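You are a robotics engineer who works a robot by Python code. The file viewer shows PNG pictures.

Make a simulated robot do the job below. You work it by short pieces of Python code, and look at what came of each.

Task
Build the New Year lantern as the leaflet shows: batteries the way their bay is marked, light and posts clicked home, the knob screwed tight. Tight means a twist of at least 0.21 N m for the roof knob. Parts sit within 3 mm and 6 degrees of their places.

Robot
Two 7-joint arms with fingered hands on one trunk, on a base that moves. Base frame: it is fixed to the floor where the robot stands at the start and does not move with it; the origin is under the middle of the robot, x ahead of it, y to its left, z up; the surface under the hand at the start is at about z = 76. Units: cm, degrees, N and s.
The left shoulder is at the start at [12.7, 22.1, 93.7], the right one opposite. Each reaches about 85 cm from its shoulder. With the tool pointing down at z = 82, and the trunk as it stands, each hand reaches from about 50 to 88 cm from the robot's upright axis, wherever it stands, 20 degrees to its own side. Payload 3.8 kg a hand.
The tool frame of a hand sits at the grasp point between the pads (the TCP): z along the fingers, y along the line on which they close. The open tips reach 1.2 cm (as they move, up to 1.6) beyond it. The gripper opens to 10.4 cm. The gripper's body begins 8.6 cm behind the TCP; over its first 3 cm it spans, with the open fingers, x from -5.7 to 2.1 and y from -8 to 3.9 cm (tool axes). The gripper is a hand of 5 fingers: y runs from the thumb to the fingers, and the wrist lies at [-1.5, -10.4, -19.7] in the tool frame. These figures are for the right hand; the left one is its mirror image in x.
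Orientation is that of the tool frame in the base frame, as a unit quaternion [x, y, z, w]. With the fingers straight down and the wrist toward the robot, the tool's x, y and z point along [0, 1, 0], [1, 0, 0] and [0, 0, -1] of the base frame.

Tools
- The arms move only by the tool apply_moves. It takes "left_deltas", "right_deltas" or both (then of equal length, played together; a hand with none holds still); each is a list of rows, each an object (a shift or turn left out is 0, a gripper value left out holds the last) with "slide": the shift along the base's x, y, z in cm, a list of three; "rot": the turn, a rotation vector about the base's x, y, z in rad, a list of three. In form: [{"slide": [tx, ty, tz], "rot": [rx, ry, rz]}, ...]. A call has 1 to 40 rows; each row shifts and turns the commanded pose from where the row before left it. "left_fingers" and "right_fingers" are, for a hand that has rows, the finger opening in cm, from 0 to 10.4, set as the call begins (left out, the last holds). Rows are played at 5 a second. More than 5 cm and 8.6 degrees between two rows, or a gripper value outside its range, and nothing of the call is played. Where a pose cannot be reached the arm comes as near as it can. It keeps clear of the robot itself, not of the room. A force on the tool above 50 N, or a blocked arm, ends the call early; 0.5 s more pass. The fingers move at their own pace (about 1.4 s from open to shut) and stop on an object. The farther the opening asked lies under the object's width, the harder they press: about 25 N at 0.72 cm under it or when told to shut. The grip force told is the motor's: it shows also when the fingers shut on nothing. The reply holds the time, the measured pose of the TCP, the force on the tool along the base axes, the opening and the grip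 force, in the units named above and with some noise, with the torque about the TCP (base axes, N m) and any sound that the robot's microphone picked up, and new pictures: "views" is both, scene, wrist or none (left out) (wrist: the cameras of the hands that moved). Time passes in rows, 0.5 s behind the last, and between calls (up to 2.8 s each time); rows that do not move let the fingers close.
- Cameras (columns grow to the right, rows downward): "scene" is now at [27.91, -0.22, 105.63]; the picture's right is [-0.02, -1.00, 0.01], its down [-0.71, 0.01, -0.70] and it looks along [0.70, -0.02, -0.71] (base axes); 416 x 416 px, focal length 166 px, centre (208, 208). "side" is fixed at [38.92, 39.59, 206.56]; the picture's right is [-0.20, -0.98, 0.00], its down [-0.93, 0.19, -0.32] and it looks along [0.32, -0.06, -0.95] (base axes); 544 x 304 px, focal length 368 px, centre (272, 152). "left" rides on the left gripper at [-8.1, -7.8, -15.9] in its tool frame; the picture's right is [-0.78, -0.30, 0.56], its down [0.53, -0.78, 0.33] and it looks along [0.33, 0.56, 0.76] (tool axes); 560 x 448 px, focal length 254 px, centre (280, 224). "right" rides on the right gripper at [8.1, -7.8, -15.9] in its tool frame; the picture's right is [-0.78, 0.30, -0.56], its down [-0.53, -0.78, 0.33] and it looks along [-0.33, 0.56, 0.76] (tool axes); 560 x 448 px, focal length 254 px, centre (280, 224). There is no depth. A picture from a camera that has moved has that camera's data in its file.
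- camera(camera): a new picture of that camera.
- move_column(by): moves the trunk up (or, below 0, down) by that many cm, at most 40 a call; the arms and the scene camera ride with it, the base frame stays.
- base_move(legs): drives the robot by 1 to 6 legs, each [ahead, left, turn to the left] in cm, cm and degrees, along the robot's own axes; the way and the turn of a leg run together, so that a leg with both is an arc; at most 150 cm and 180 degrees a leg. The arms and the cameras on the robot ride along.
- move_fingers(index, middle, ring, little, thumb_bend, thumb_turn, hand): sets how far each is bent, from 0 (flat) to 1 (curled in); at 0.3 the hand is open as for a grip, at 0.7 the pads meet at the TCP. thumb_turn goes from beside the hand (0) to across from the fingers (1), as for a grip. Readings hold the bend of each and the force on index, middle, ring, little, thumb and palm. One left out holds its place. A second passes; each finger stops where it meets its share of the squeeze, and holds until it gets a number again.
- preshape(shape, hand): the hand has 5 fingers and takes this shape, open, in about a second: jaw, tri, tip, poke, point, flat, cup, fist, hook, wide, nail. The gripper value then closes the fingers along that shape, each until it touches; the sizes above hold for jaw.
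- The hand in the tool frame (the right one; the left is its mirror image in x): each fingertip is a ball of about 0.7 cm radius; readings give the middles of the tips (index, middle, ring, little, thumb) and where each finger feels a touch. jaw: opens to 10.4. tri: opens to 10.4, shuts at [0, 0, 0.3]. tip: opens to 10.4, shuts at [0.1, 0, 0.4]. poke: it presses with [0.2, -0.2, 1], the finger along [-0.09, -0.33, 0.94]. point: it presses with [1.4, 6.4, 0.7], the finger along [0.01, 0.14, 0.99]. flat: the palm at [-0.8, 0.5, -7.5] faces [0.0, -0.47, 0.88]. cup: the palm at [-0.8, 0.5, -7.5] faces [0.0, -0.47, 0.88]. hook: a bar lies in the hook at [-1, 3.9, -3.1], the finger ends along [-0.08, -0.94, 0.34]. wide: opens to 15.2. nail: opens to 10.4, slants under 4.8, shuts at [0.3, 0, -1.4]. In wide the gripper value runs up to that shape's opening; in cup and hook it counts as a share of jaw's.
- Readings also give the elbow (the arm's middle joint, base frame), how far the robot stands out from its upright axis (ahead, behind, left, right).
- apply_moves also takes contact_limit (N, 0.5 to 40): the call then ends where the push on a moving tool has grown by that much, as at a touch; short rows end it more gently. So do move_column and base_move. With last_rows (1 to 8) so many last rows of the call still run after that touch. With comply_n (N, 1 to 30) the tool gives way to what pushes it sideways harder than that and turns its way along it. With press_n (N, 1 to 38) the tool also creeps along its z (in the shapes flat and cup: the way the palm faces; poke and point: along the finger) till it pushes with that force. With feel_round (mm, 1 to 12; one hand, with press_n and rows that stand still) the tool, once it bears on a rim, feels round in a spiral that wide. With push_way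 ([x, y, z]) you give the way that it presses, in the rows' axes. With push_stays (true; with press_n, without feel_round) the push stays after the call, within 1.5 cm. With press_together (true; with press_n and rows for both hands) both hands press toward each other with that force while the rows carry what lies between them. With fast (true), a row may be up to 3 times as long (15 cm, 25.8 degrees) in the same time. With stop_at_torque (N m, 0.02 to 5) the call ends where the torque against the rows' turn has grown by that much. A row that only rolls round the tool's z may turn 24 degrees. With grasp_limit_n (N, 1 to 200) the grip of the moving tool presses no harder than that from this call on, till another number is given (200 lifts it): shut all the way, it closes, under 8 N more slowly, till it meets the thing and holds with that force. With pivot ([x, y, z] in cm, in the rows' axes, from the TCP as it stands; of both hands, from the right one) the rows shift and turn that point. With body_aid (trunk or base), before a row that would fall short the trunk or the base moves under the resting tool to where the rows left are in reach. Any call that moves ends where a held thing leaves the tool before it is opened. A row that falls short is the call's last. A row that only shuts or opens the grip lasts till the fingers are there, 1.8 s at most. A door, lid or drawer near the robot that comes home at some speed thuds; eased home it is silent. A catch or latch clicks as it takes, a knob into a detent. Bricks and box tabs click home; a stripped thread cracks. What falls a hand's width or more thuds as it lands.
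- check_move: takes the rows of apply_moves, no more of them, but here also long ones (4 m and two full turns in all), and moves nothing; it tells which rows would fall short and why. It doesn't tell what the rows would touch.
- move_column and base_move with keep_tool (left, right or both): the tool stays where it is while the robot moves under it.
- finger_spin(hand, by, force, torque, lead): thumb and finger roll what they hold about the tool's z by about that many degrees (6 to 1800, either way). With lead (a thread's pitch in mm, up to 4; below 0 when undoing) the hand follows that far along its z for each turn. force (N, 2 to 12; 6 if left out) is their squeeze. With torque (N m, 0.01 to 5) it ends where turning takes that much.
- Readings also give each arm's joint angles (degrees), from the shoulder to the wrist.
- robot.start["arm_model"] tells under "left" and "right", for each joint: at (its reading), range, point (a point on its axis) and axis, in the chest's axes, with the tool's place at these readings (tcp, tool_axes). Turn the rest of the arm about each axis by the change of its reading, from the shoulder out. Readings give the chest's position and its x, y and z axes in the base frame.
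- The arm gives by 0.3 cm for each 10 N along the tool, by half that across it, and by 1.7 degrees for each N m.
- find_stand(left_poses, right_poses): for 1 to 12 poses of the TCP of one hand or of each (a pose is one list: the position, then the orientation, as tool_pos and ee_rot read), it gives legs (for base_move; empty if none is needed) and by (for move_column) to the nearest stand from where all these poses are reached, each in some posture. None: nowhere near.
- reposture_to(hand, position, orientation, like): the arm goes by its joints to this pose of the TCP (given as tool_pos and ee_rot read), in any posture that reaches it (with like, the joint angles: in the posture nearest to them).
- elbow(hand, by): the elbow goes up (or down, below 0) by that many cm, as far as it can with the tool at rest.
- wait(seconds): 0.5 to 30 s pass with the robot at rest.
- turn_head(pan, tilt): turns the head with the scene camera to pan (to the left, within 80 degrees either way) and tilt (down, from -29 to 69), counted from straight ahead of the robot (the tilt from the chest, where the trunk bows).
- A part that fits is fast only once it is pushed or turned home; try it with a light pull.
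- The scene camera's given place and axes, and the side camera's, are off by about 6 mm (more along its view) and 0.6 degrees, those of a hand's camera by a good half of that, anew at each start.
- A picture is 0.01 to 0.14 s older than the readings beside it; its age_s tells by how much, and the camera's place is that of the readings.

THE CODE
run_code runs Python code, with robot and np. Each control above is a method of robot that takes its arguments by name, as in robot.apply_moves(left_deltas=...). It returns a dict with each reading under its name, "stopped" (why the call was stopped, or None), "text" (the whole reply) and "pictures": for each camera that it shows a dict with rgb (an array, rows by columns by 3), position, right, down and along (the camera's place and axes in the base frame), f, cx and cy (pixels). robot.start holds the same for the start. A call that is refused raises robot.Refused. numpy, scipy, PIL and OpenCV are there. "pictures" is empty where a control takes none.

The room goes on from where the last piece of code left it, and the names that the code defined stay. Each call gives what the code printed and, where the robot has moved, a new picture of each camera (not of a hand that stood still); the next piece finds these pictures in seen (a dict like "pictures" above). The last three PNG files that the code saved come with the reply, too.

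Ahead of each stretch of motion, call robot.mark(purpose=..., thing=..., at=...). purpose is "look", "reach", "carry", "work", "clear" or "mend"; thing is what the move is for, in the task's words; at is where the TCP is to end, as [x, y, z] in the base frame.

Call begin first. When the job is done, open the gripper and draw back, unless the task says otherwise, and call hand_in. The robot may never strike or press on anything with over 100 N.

Request:
begin()

```text
The code runs in /workdir/runs/start0.
time: 0.0
left_tool_pos: [40.1, 29.42, 96.44]
left_ee_rot: [0.707, 0.707, 0.0, 0.0]
left_contact_force: [-0.1, -0.1, 0.9]
left_torque: [-0.03, 0.01, 0.01]
left_grip_width: 10.37
left_grip_force: 0.0
left_shape: jaw
left_bend: [0.3, 0.3, 0.3, 0.3, 0.3, 0.97]
left_finger forces: [0.1, 0.0, 0.0, 0.0, 0.1, 0.0]
left_fingertips: [[-0.61, 5.76, 0.32], [1.1, 5.95, 0.41], [2.77, 5.91, 0.0], [4.27, 5.75, -1.87], [0.0, -5.95, 0.23]]
left_joint angles: [70.5, 82.0, 9.4, 134.7, 97.5, -108.7, 46.0]
left_elbow: [17.18, 51.3, 93.28]
right_tool_pos: [58.43, -9.97, 107.95]
right_ee_rot: [0.708, 0.706, 0.0, 0.0]
right_contact_force: [-0.5, 0.0, 0.9]
right_torque: [0.01, 0.02, 0.02]
right_grip_width: 10.36
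right_grip_force: 0.1
right_shape: jaw
right_bend: [0.3, 0.3, 0.3, 0.3, 0.3, 0.97]
right_finger forces: [0.0, 0.0, 0.0, 0.1, 0.0, 0.0]
right_fingertips: [[0.63, 5.82, 0.32], [-1.11, 5.91, 0.39], [-2.78, 5.93, 0.05], [-4.25, 5.72, -1.9], [0.01, -5.85, 0.14]]
right_joint angles: [135.3, 26.2, -56.8, 83.6, -108.7, 113.1, -130.7]
right_elbow: [37.59, -32.84, 105.05]
trunk travel left (down, up): [-5.0, 40.6]
robot x, y, heading: [0.24, -0.2, -0.2]
stands out: [66.1, 32.8, 58.3, 40.7]
chest position: [8.96, -0.03, 95.32]
chest axes: [[0.9097, 0.0, -0.4153], [0.0, 1.0, -0.0001], [0.4153, 0.0001, 0.9097]]
head pan, tilt: [-1.3, 20.7]
at 0 s; pictures: scene, right, left, side
```

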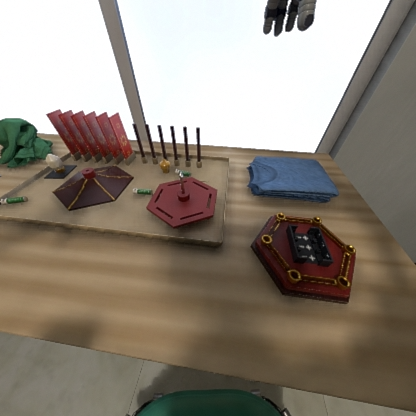

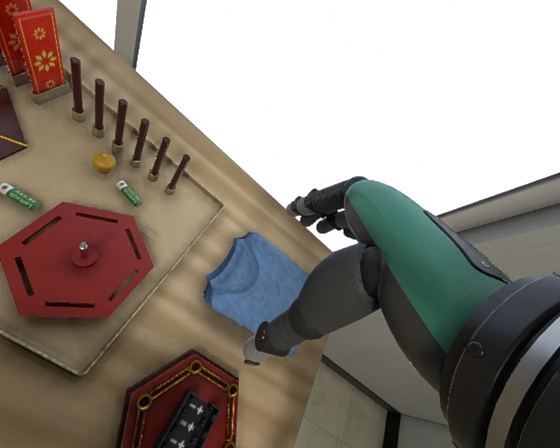

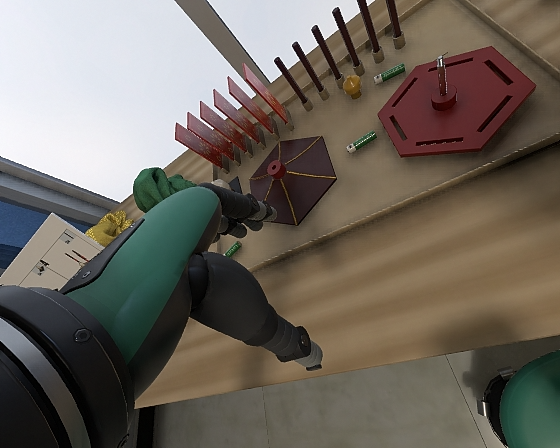

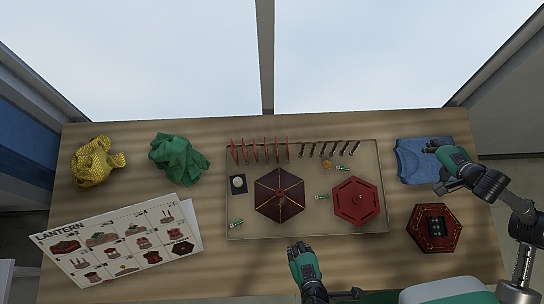

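```python
from PIL import Image
import cv2, os
print(os.getcwd())
print(robot.start.keys())
P=robot.start['pictures']
for k,v in P.items():
    print(k,{a:(b if a!='rgb' else b.shape) for a,b in v.items()})
def up(p,box,s,name):
    im=p['rgb'] if isinstance(p,dict) else p
    x0,y0,x1,y1=box
    c=cv2.resize(im[y0:y1,x0:x1],None,fx=s,fy=s,interpolation=cv2.INTER_CUBIC)
    Image.fromarray(c).save(name)
up(P['side'],(20,185,215,300),6,'a.png')
up(P['side'],(215,125,475,265),5,'b.png')
up(P['scene'],(0,90,416,320),3,'c.png')
print(robot.start['arm_model'])
```

```text
/workdir/runs/start0
dict_keys(['stopped', 'text', 'time', 'left_tool_pos', 'left_ee_rot', 'left_contact_force', 'left_torque', 'left_grip_width', 'left_grip_force', 'left_shape', 'left_bend', 'left_finger forces', 'left_fingertips', 'left_joint angles', 'left_elbow', 'right_tool_pos', 'right_ee_rot', 'right_contact_force', 'right_torque', 'right_grip_width', 'right_grip_force', 'right_shape', 'right_bend', 'right_finger forces', 'right_fingertips', 'right_joint angles', 'right_elbow', 'trunk travel left (down, up)', 'robot x, y, heading', 'stands out', 'chest position', 'chest axes', 'head pan, tilt', 'pictures', 'arm_model'])
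scene {'position': array([ 27.91,  -0.22, 105.63]), 'right': array([-0.021 , -0.9997,  0.0097]), 'down': array([-0.7104,  0.0081, -0.7037]), 'along': array([ 0.7035, -0.0217, -0.7104]), 'f': 165.8, 'cx': 208.0, 'cy': 208.0, 'age_s': 0.046, 'rgb': (416, 416, 3)}
right {'position': array([ 50.75,  -1.97, 123.86]), 'right': array([ 0.2945, -0.7774,  0.5558]), 'down': array([-0.7776, -0.5331, -0.3335]), 'along': array([ 0.5555, -0.334 , -0.7615]), 'f': 254.0, 'cx': 280.0, 'cy': 224.0, 'age_s': 0.016, 'rgb': (448, 560, 3)}
left {'position': array([ 32.18,  21.25, 112.35]), 'right': array([-0.2954, -0.7759, -0.5575]), 'down': array([-0.7779,  0.5341, -0.3312]), 'along': array([ 0.5547,  0.3359, -0.7613]), 'f': 254.0, 'cx': 280.0, 'cy': 224.0, 'age_s': 0.046, 'rgb': (448, 560, 3)}
side {'position': array([ 38.92,  39.59, 206.56]), 'right': array([-0.2009, -0.9796,  0.    ]), 'down': array([-0.9272,  0.1902, -0.3227]), 'along': array([ 0.3161, -0.0648, -0.9465]), 'f': 368.4, 'cx': 272.0, 'cy': 152.0, 'age_s': 0.022, 'rgb': (304, 544, 3)}
{'left': {'at': [70.52, 82.01, 9.43, 134.73, 97.51, -108.66, 45.97], 'range': [[-66.0, 170.0], [-23.0, 147.0], [-147.0, 147.0], [2.0, 144.0], [-164.0, 164.0], [-115.0, 115.0], [-172.0, 172.0]], 'point': [[3.96, 15.2, 0.01], [3.96, 22.1, 0.02], [5.1, 30.78, -0.39], [8.3, 51.09, 1.58], [9.29, 46.07, 11.21], [10.01, 30.89, 27.53], [14.85, 30.89, 24.91]], 'axis': [[0.0, -1.0, -0.0001], [0.3332, -0.0001, 0.9429], [-0.131, -0.9903, 0.0462], [0.9757, -0.1371, -0.171], [-0.0326, 0.6807, -0.7318], [-0.3424, -0.6955, -0.6317], [-0.8792, 0.0, 0.4765]], 'slides': [False, False, False, False, False, False, False], 'tcp': [27.71, 29.39, 13.92], 'tool_axes': [[-0.0003, 1.0, -0.0005], [0.9097, 0.0005, 0.4153], [0.4153, -0.0004, -0.9097]]}, 'right': {'at': [135.33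, 26.21, -56.8, 83.61, -108.74, 113.1, -130.74], 'range': [[-66.0, 170.0], [-23.0, 147.0], [-147.0, 147.0], [2.0, 144.0], [-164.0, 164.0], [-115.0, 115.0], [-172.0, 172.0]], 'point': [[3.96, -15.21, 0.01], [3.96, -22.12, 0.01], [9.48, -25.99, 5.6], [21.99, -32.8, 20.57], [23.26, -27.03, 29.73], [21.95, -11.49, 45.67], [26.79, -11.49, 43.05]], 'axis': [[0.0, -1.0, -0.0001], [0.7114, 0.0001, -0.7028], [0.6305, -0.4418, 0.6382], [-0.7653, -0.4913, 0.416], [-0.0588, 0.6968, 0.7148], [-0.3611, 0.6527, -0.666], [0.8792, 0.0002, -0.4765]], 'slides': [False, False, False, False, False, False, False], 'tcp': [39.64, -9.98, 32.07], 'tool_axes': [[-0.0001, 1.0, 0.0001], [0.9097, 0.0001, 0.4153], [0.4153, 0.0001, -0.9097]]}}
at 0 s; pictures: a.png, b.png, c.png
```

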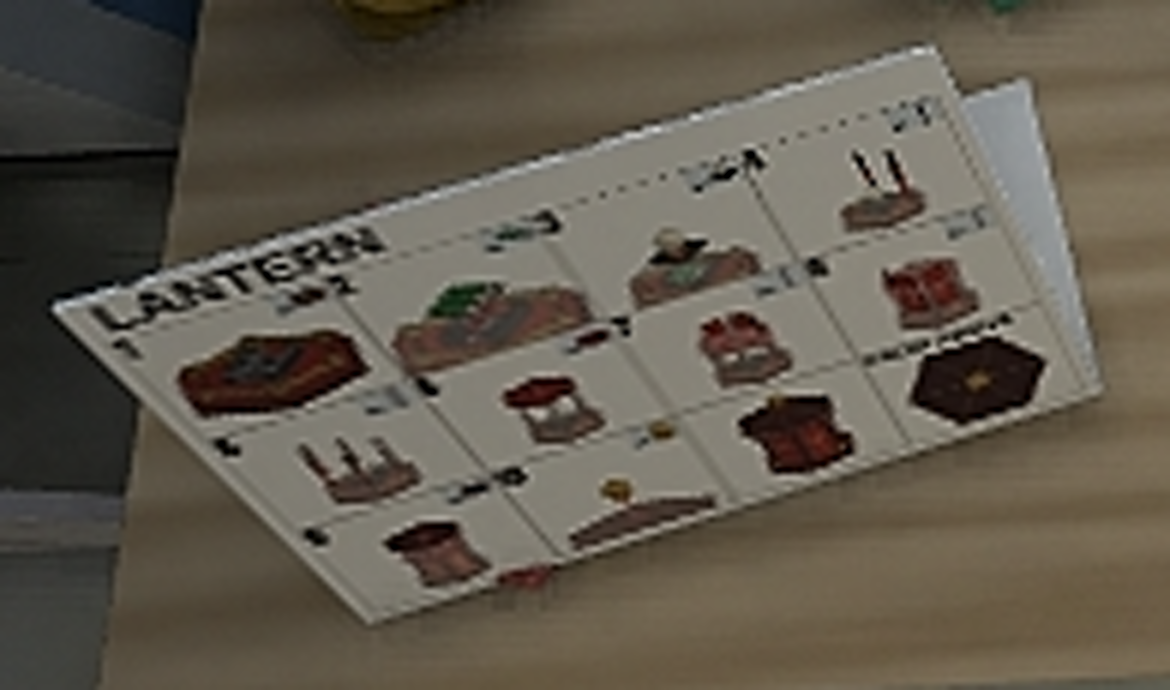

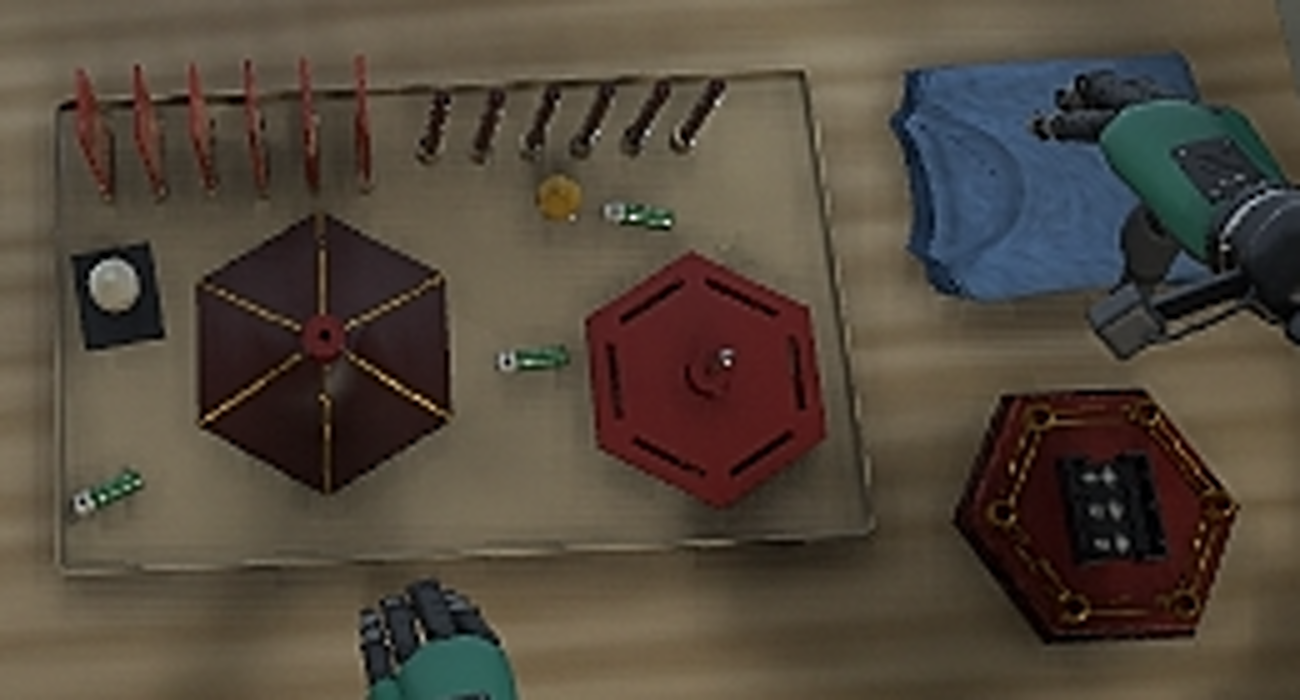

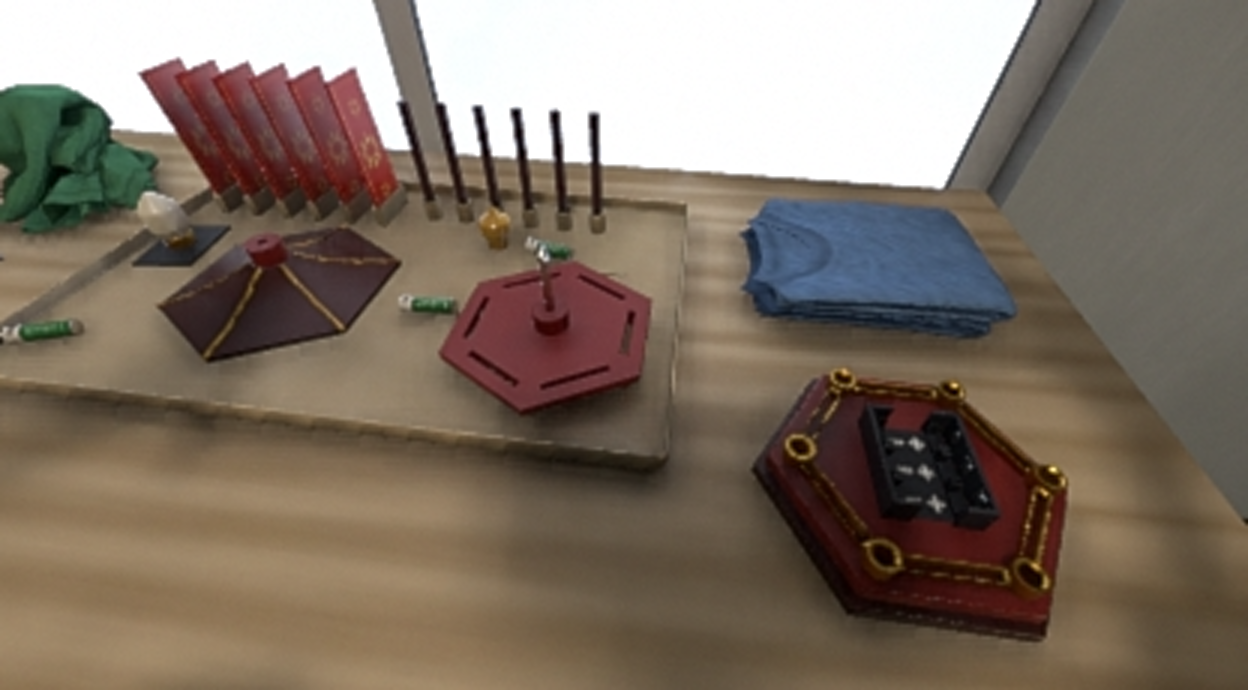

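```python
from scipy.spatial.transform import Rotation as R
def ray(p,u,v):
    d=np.array(p['along'])+(u-p['cx'])/p['f']*np.array(p['right'])+(v-p['cy'])/p['f']*np.array(p['down'])
    return np.array(p['position'],float),d/np.linalg.norm(d)
def onz(p,u,v,z):
    o,d=ray(p,u,v); return o+d*(z-o[2])/d[2]
def proj(p,X):
    X=np.asarray(X,float)-p['position']
    z=X@p['along']
    return np.stack([p['cx']+p['f']*(X@p['right'])/z,p['cy']+p['f']*(X@p['down'])/z],-1)
def tri(obs):
    A=np.zeros((3,3));b=np.zeros(3)
    for p,u,v in obs:
        o,d=ray(p,u,v);M=np.eye(3)-np.outer(d,d);A+=M;b+=M@o
    X=np.linalg.solve(A,b)
    return X,[np.round(proj(p,X)-[u,v],1) for p,u,v in obs]
np.set_printoptions(precision=2,suppress=True,linewidth=150)
up(P['right'],(100,335,260,448),7,'a.png')
up(P['right'],(0,0,240,330),4,'b.png')
up(P['left'],(160,0,560,270),3,'c.png')
S=P['side']
for n,(u,v) in dict(base=(215+1105/5,125+510/5),top=(215+705/5,125+380/5),roof=(215+325/5,125+350/5),light=(215+118/5,125+295/5),b1=(215+108/5,125+492/5),b2=(215+533/5,125+358/5),b3=(215+638/5,125+215/5),knob=(215+560/5,125+198/5),post1=(215+428/5,125+155/5),post6=(215+683/5,125+143/5),pan1=(215+103/5,125+170/5),pan6=(215+365/5,125+160/5)).items():
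    print(n,onz(S,u,v,77))
```

```text
base [ 43.77 -19.57  77.  ]
top [58.16  5.17 77.  ]
roof [65.71 31.18 77.  ]
light [72.66 44.98 77.  ]
b1 [58.91 48.09 77.  ]
b2 [62.16 16.76 77.  ]
b3 [70.93  6.64 77.  ]
knob [73.34 11.91 77.  ]
post1 [78.53 20.66 77.  ]
post6 [75.64  1.92 77.  ]
pan1 [82.21 44.43 77.  ]
pan6 [79.09 25.32 77.  ]
at 0 s; pictures: a.png, b.png, c.png
```

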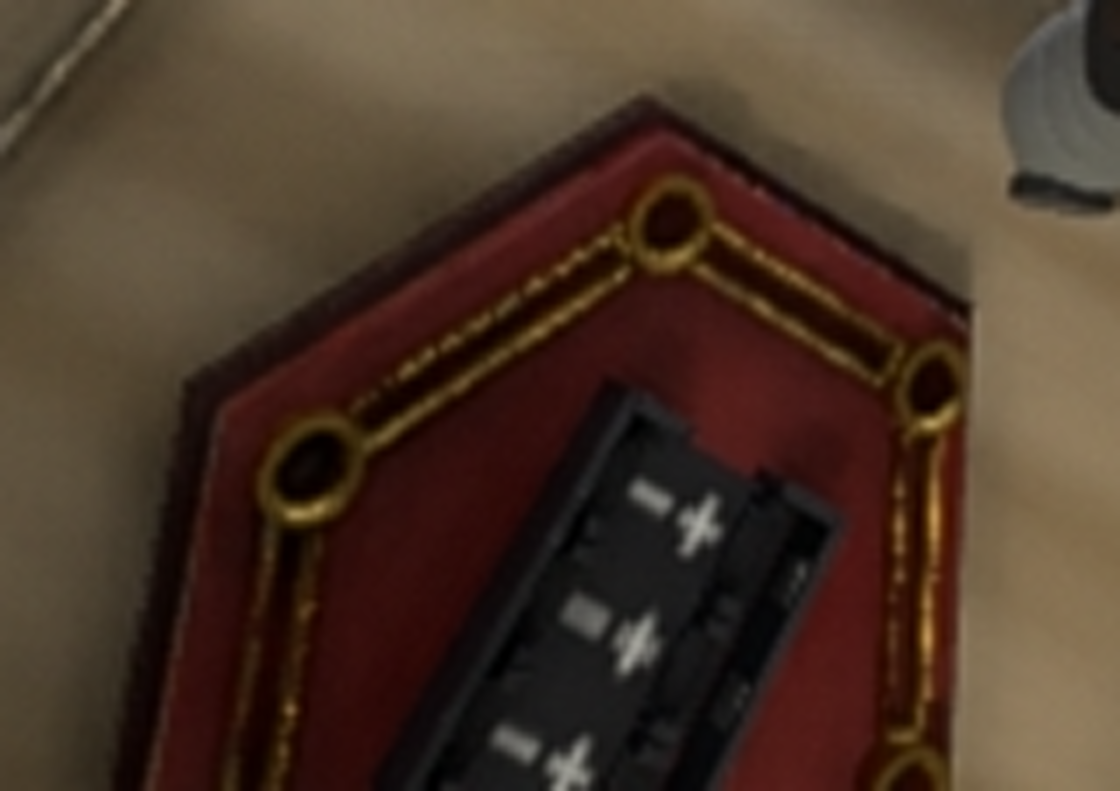

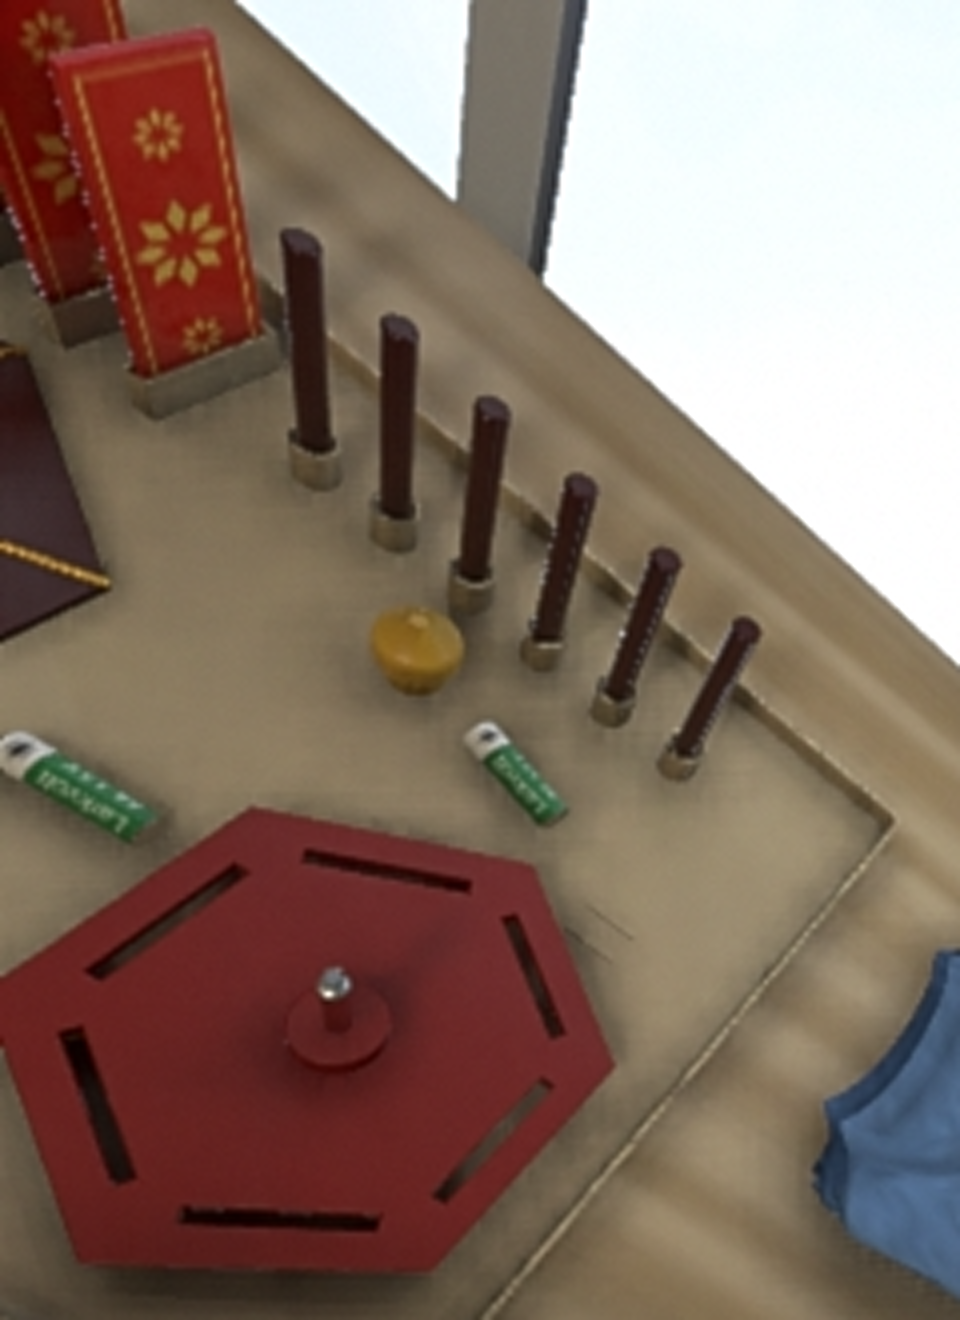

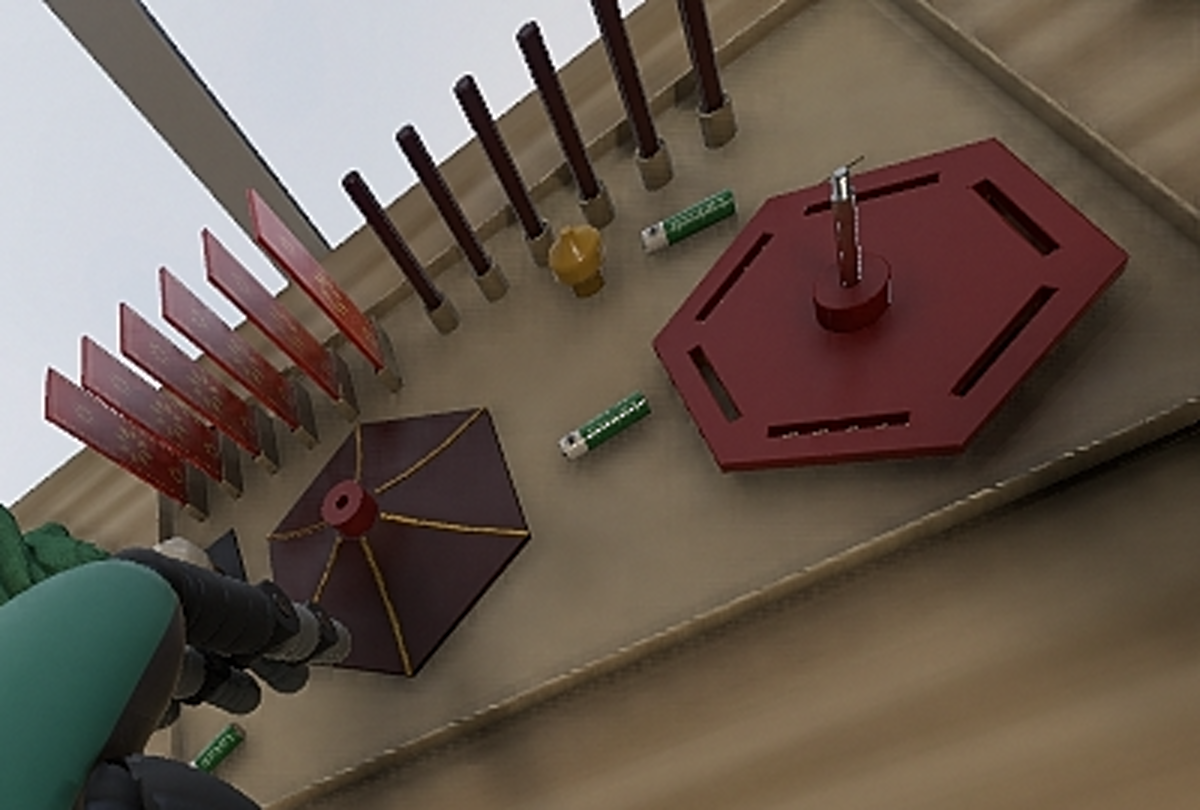

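```python
import pickle
def shot(cam,n=1):
    acc=[];poses=[]
    for i in range(n):
        r=robot.camera(camera=cam); p=r['pictures'][cam]; acc.append(p['rgb'].astype(np.float32)); poses.append(p)
    q=dict(poses[-1])
    for k in ['position','right','down','along']:
        q[k]=np.mean([pp[k] for pp in poses],0)
    q['rgb']=np.clip(np.mean(acc,0)+0.5,0,255).astype(np.uint8); q['f32']=np.mean(acc,0); q['cam']=cam
    q['r']={k:v for k,v in r.items() if k!='pictures'}
    return q
V={}
for c in ['side','scene','right','left']:
    V[c+'0']=shot(c,6)
r=robot.camera(camera='left'); print(r['text']); print(r.keys())
src=np.float32([[20+55/6,185+305/6],[20+935/6,185+50/6],[20+1102/6,185+392/6],[20+372/6,185+625/6]])-0.5
W,H=1400,900
M=cv2.getPerspectiveTransform(src,np.float32([[0,0],[W,0],[W,H],[0,H]]))
im=cv2.warpPerspective(V['side0']['f32'],M,(W,H),flags=cv2.INTER_LANCZOS4)
Image.fromarray(np.clip(im*1.5,0,255).astype(np.uint8)).save('a.png')
def upg(p,box,s,name,g=1.0,gain=1.0):
    im=p['f32'] if 'f32' in p else p['rgb'].astype(np.float32)
    x0,y0,x1,y1=box
    c=cv2.resize(im[y0:y1,x0:x1],None,fx=s,fy=s,interpolation=cv2.INTER_CUBIC)
    c=255*np.clip(c*gain/255,0,1)**g
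    Image.fromarray(c.astype(np.uint8)).save(name)
upg(V['scene0'],(245,205,365,310),9,'b.png',0.6)
upg(V['right0'],(115,340,245,448),9,'c.png',0.6)
```

```text
taken
dict_keys(['stopped', 'text', 'taken', 'pictures'])
at 0 s; pictures: a.png, b.png, c.png
```

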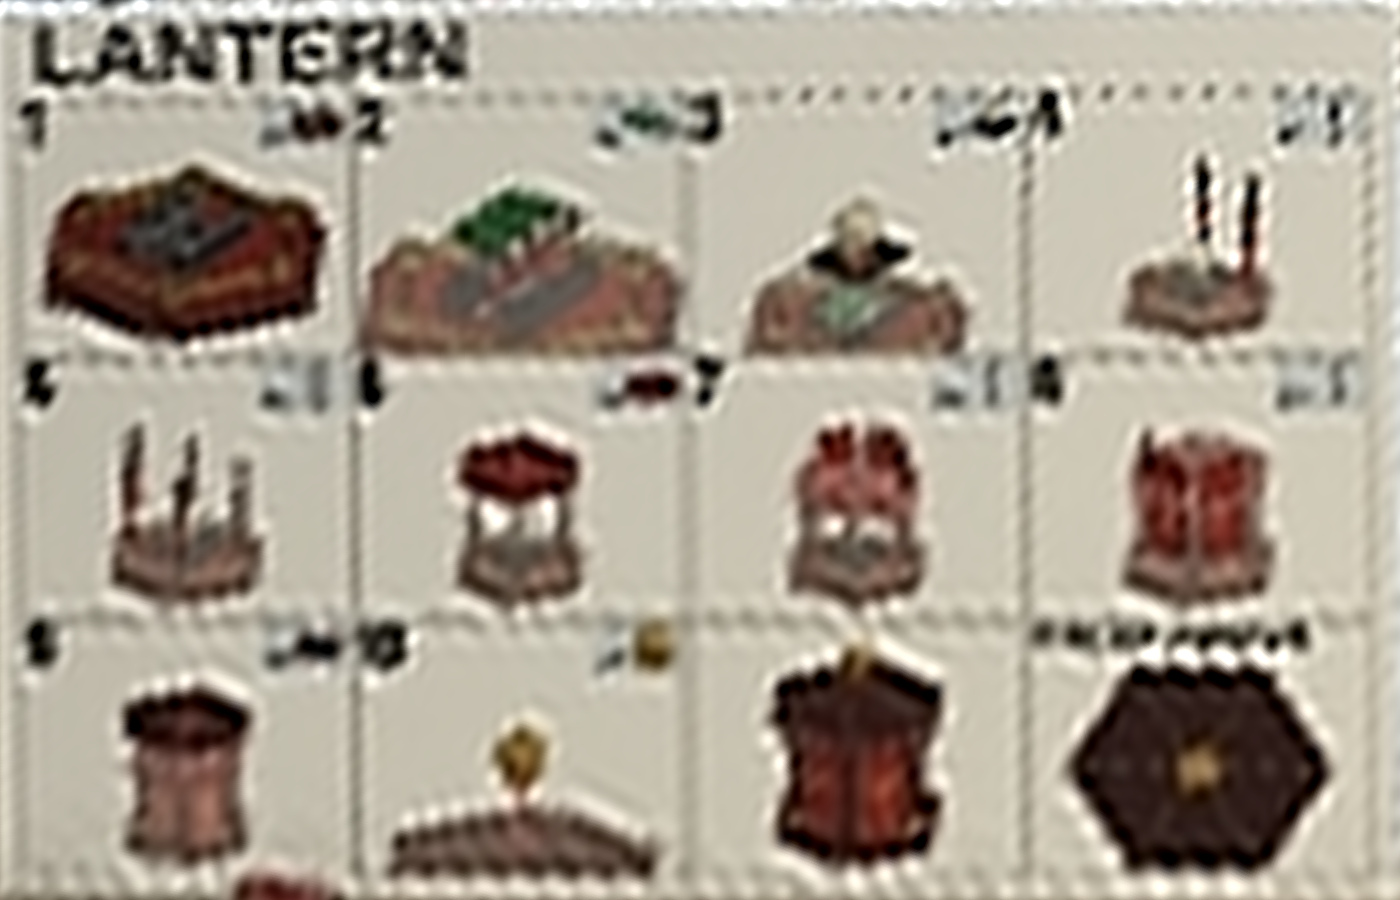

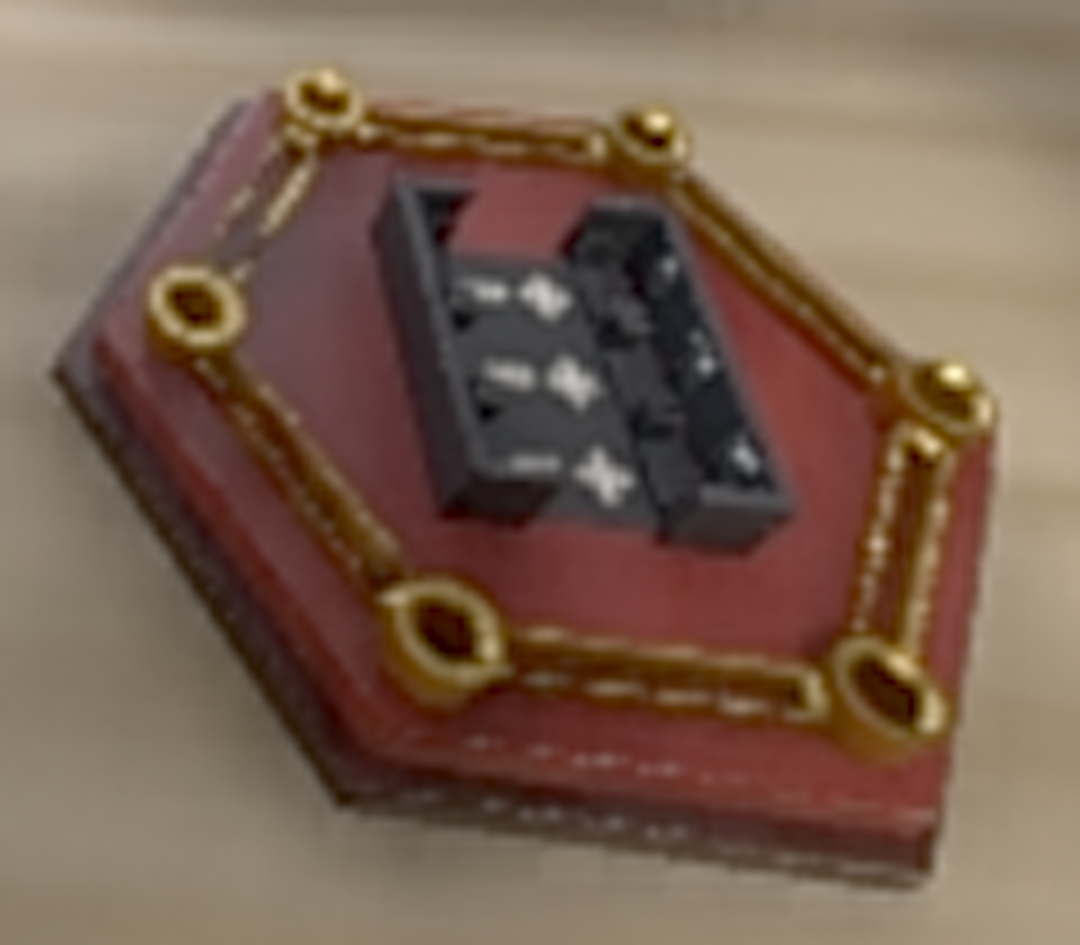

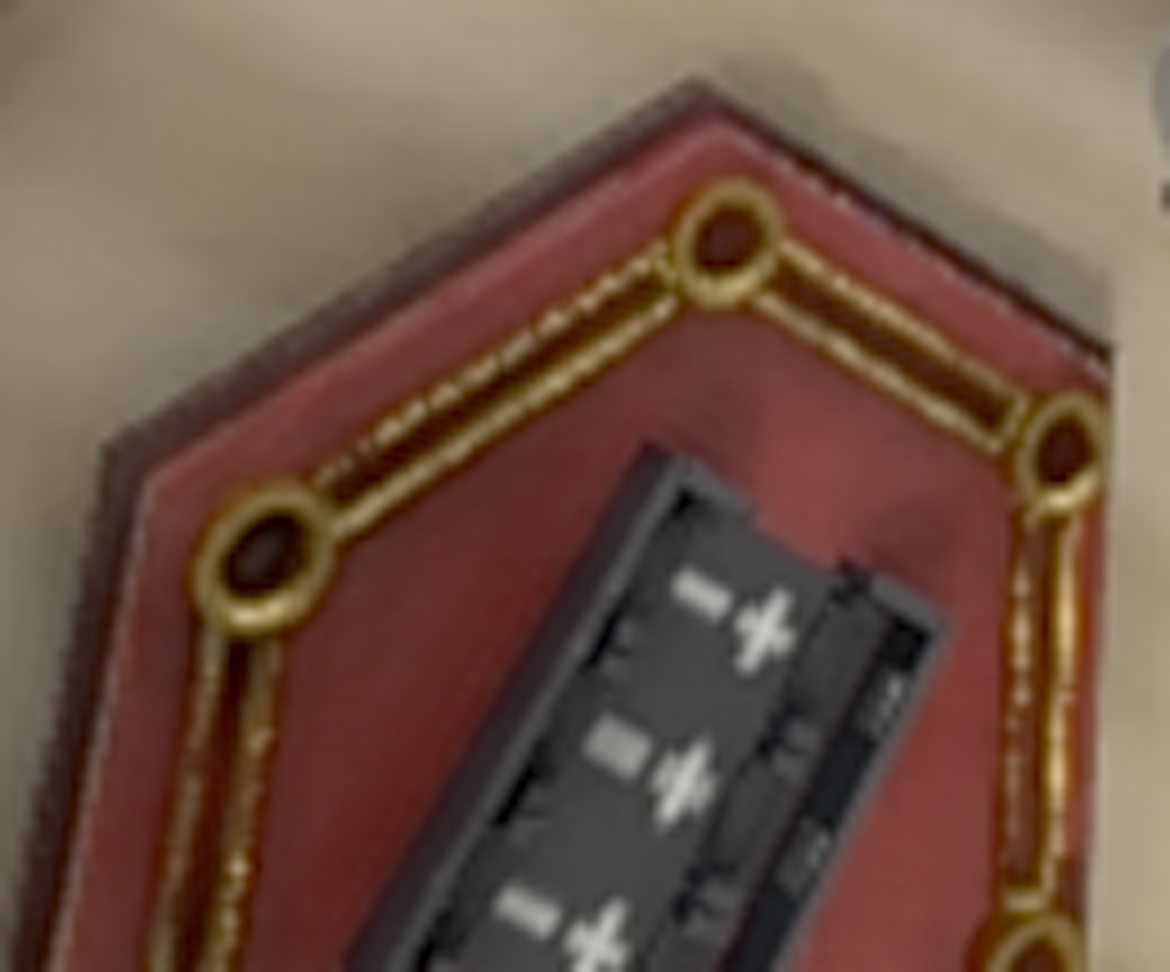

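```python
def crop(p,box,s,name=None,g=0.75,gain=1.0,pts=None,lines=None,tick=10):
    im=p['f32'] if 'f32' in p else p['rgb'].astype(np.float32)
    x0,y0,x1,y1=[int(b) for b in box]
    Hh,Ww=im.shape[:2]
    x0=max(x0,0);y0=max(y0,0);x1=min(x1,Ww);y1=min(y1,Hh)
    c=cv2.resize(im[y0:y1,x0:x1],None,fx=s,fy=s,interpolation=cv2.INTER_CUBIC)
    c=np.ascontiguousarray((255*np.clip(c*gain/255,0,1)**g).astype(np.uint8))
    T=lambda q:(int(round(((q[0]-x0)*s-0.5)*16)),int(round(((q[1]-y0)*s-0.5)*16)))
    if pts is not None:
        for q in np.reshape(pts,(-1,2)):
            if np.all(np.abs(q)<5000): cv2.circle(c,T(q),40,(0,255,255),-1,cv2.LINE_AA,4)
    if lines is not None:
        for L in lines:
            for a,b in zip(L[:-1],L[1:]):
                if np.all(np.abs(a)<5000) and np.all(np.abs(b)<5000): cv2.line(c,T(a),T(b),(0,255,255),1,cv2.LINE_AA,4)
    if name:
        Image.fromarray(c).save(name); print(name,'origin',x0,y0,'scale',s)
    return c
crop(V['scene0'],(40,100,240,250),7,'a.png')
crop(V['side0'],(290,130,470,262),8,'b.png')
crop(V['left0'],(240,0,545,235),4,'c.png')
```

```text
a.png origin 40 100 scale 7
b.png origin 290 130 scale 8
c.png origin 240 0 scale 4
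at 0 s; pictures: a.png, b.png, c.png
```

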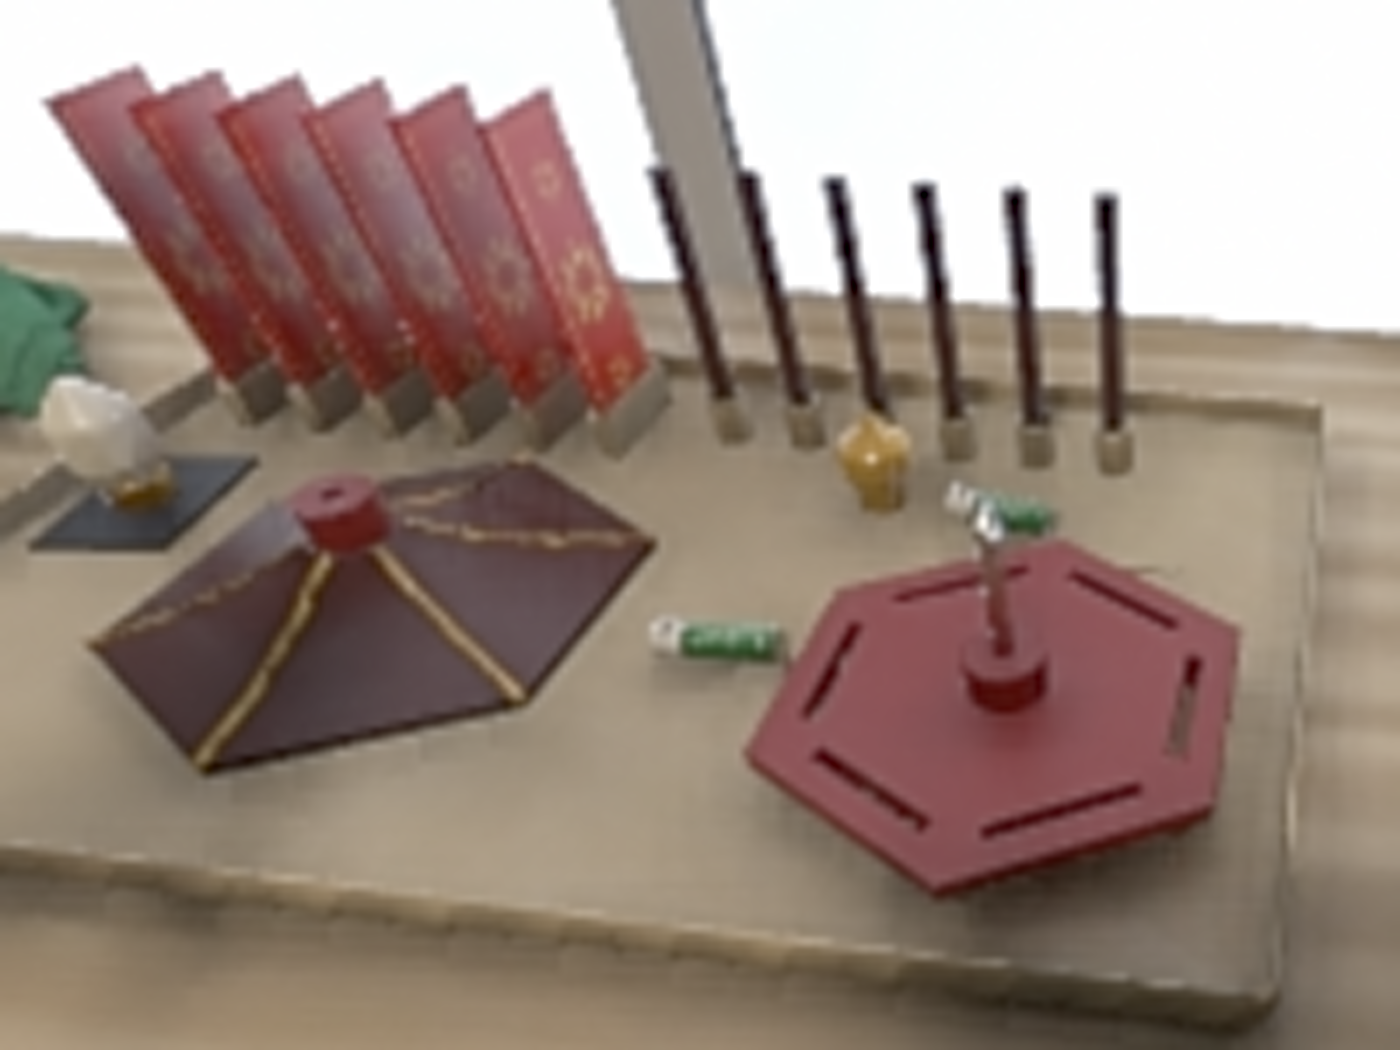

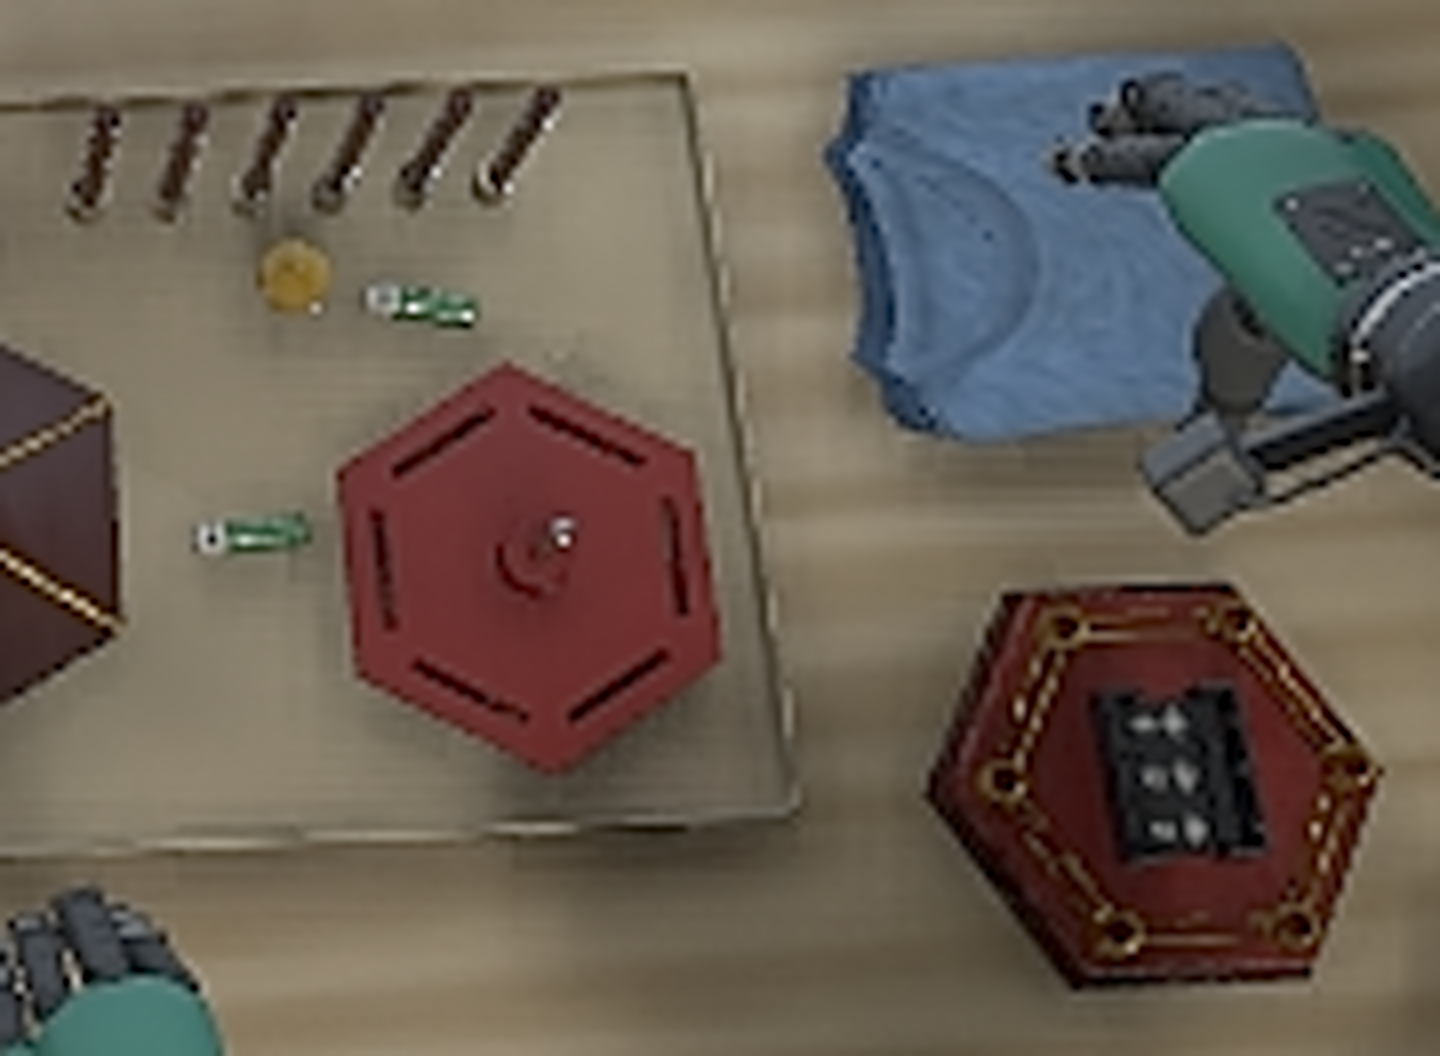

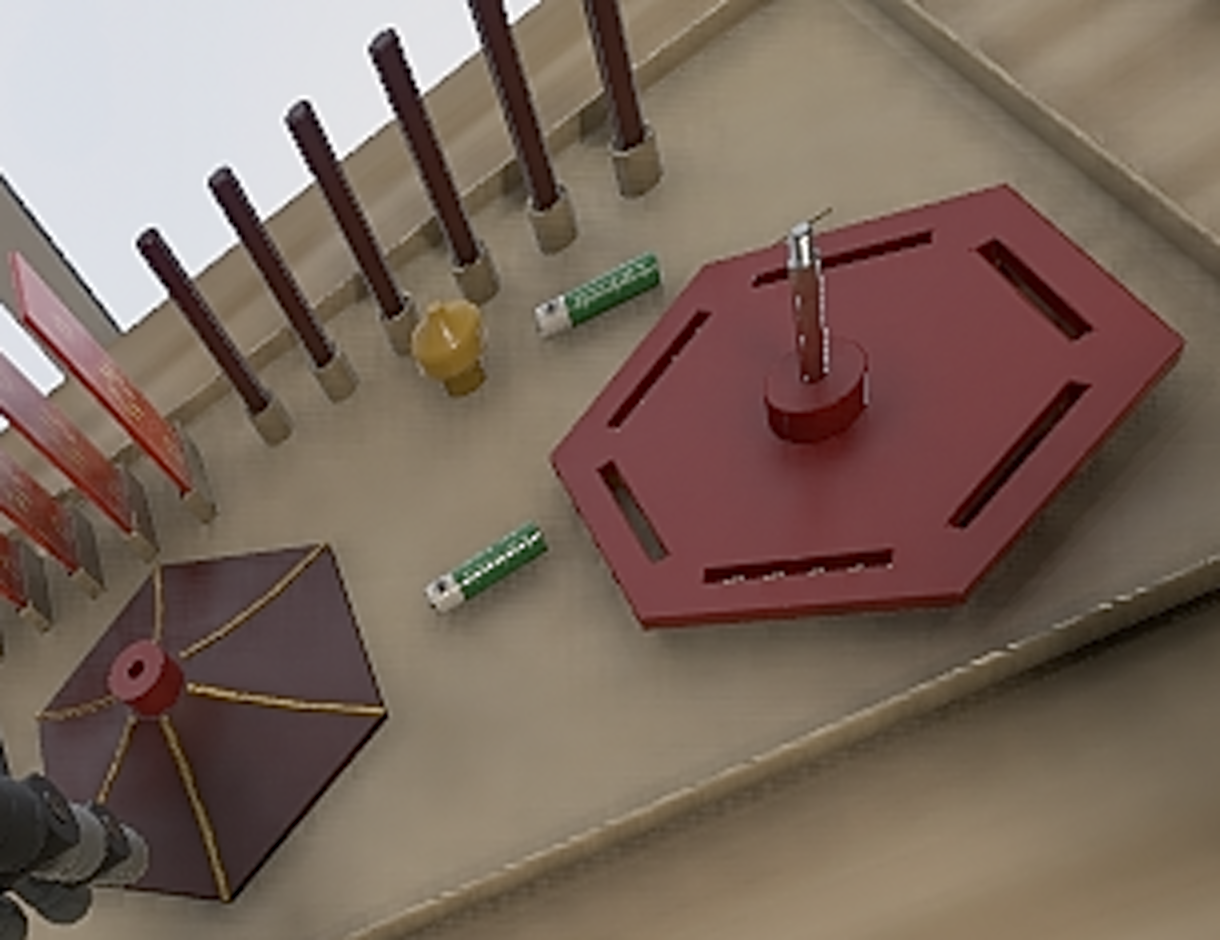

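```python
crop(V['right0'],(0,0,240,200),6,'a.png')
crop(V['right0'],(0,170,240,400),5,'b.png')
crop(V['side0'],(220,130,330,245),10,'c.png')
```

```text
a.png origin 0 0 scale 6
b.png origin 0 170 scale 5
c.png origin 220 130 scale 10
at 0 s; pictures: a.png, b.png, c.png
```

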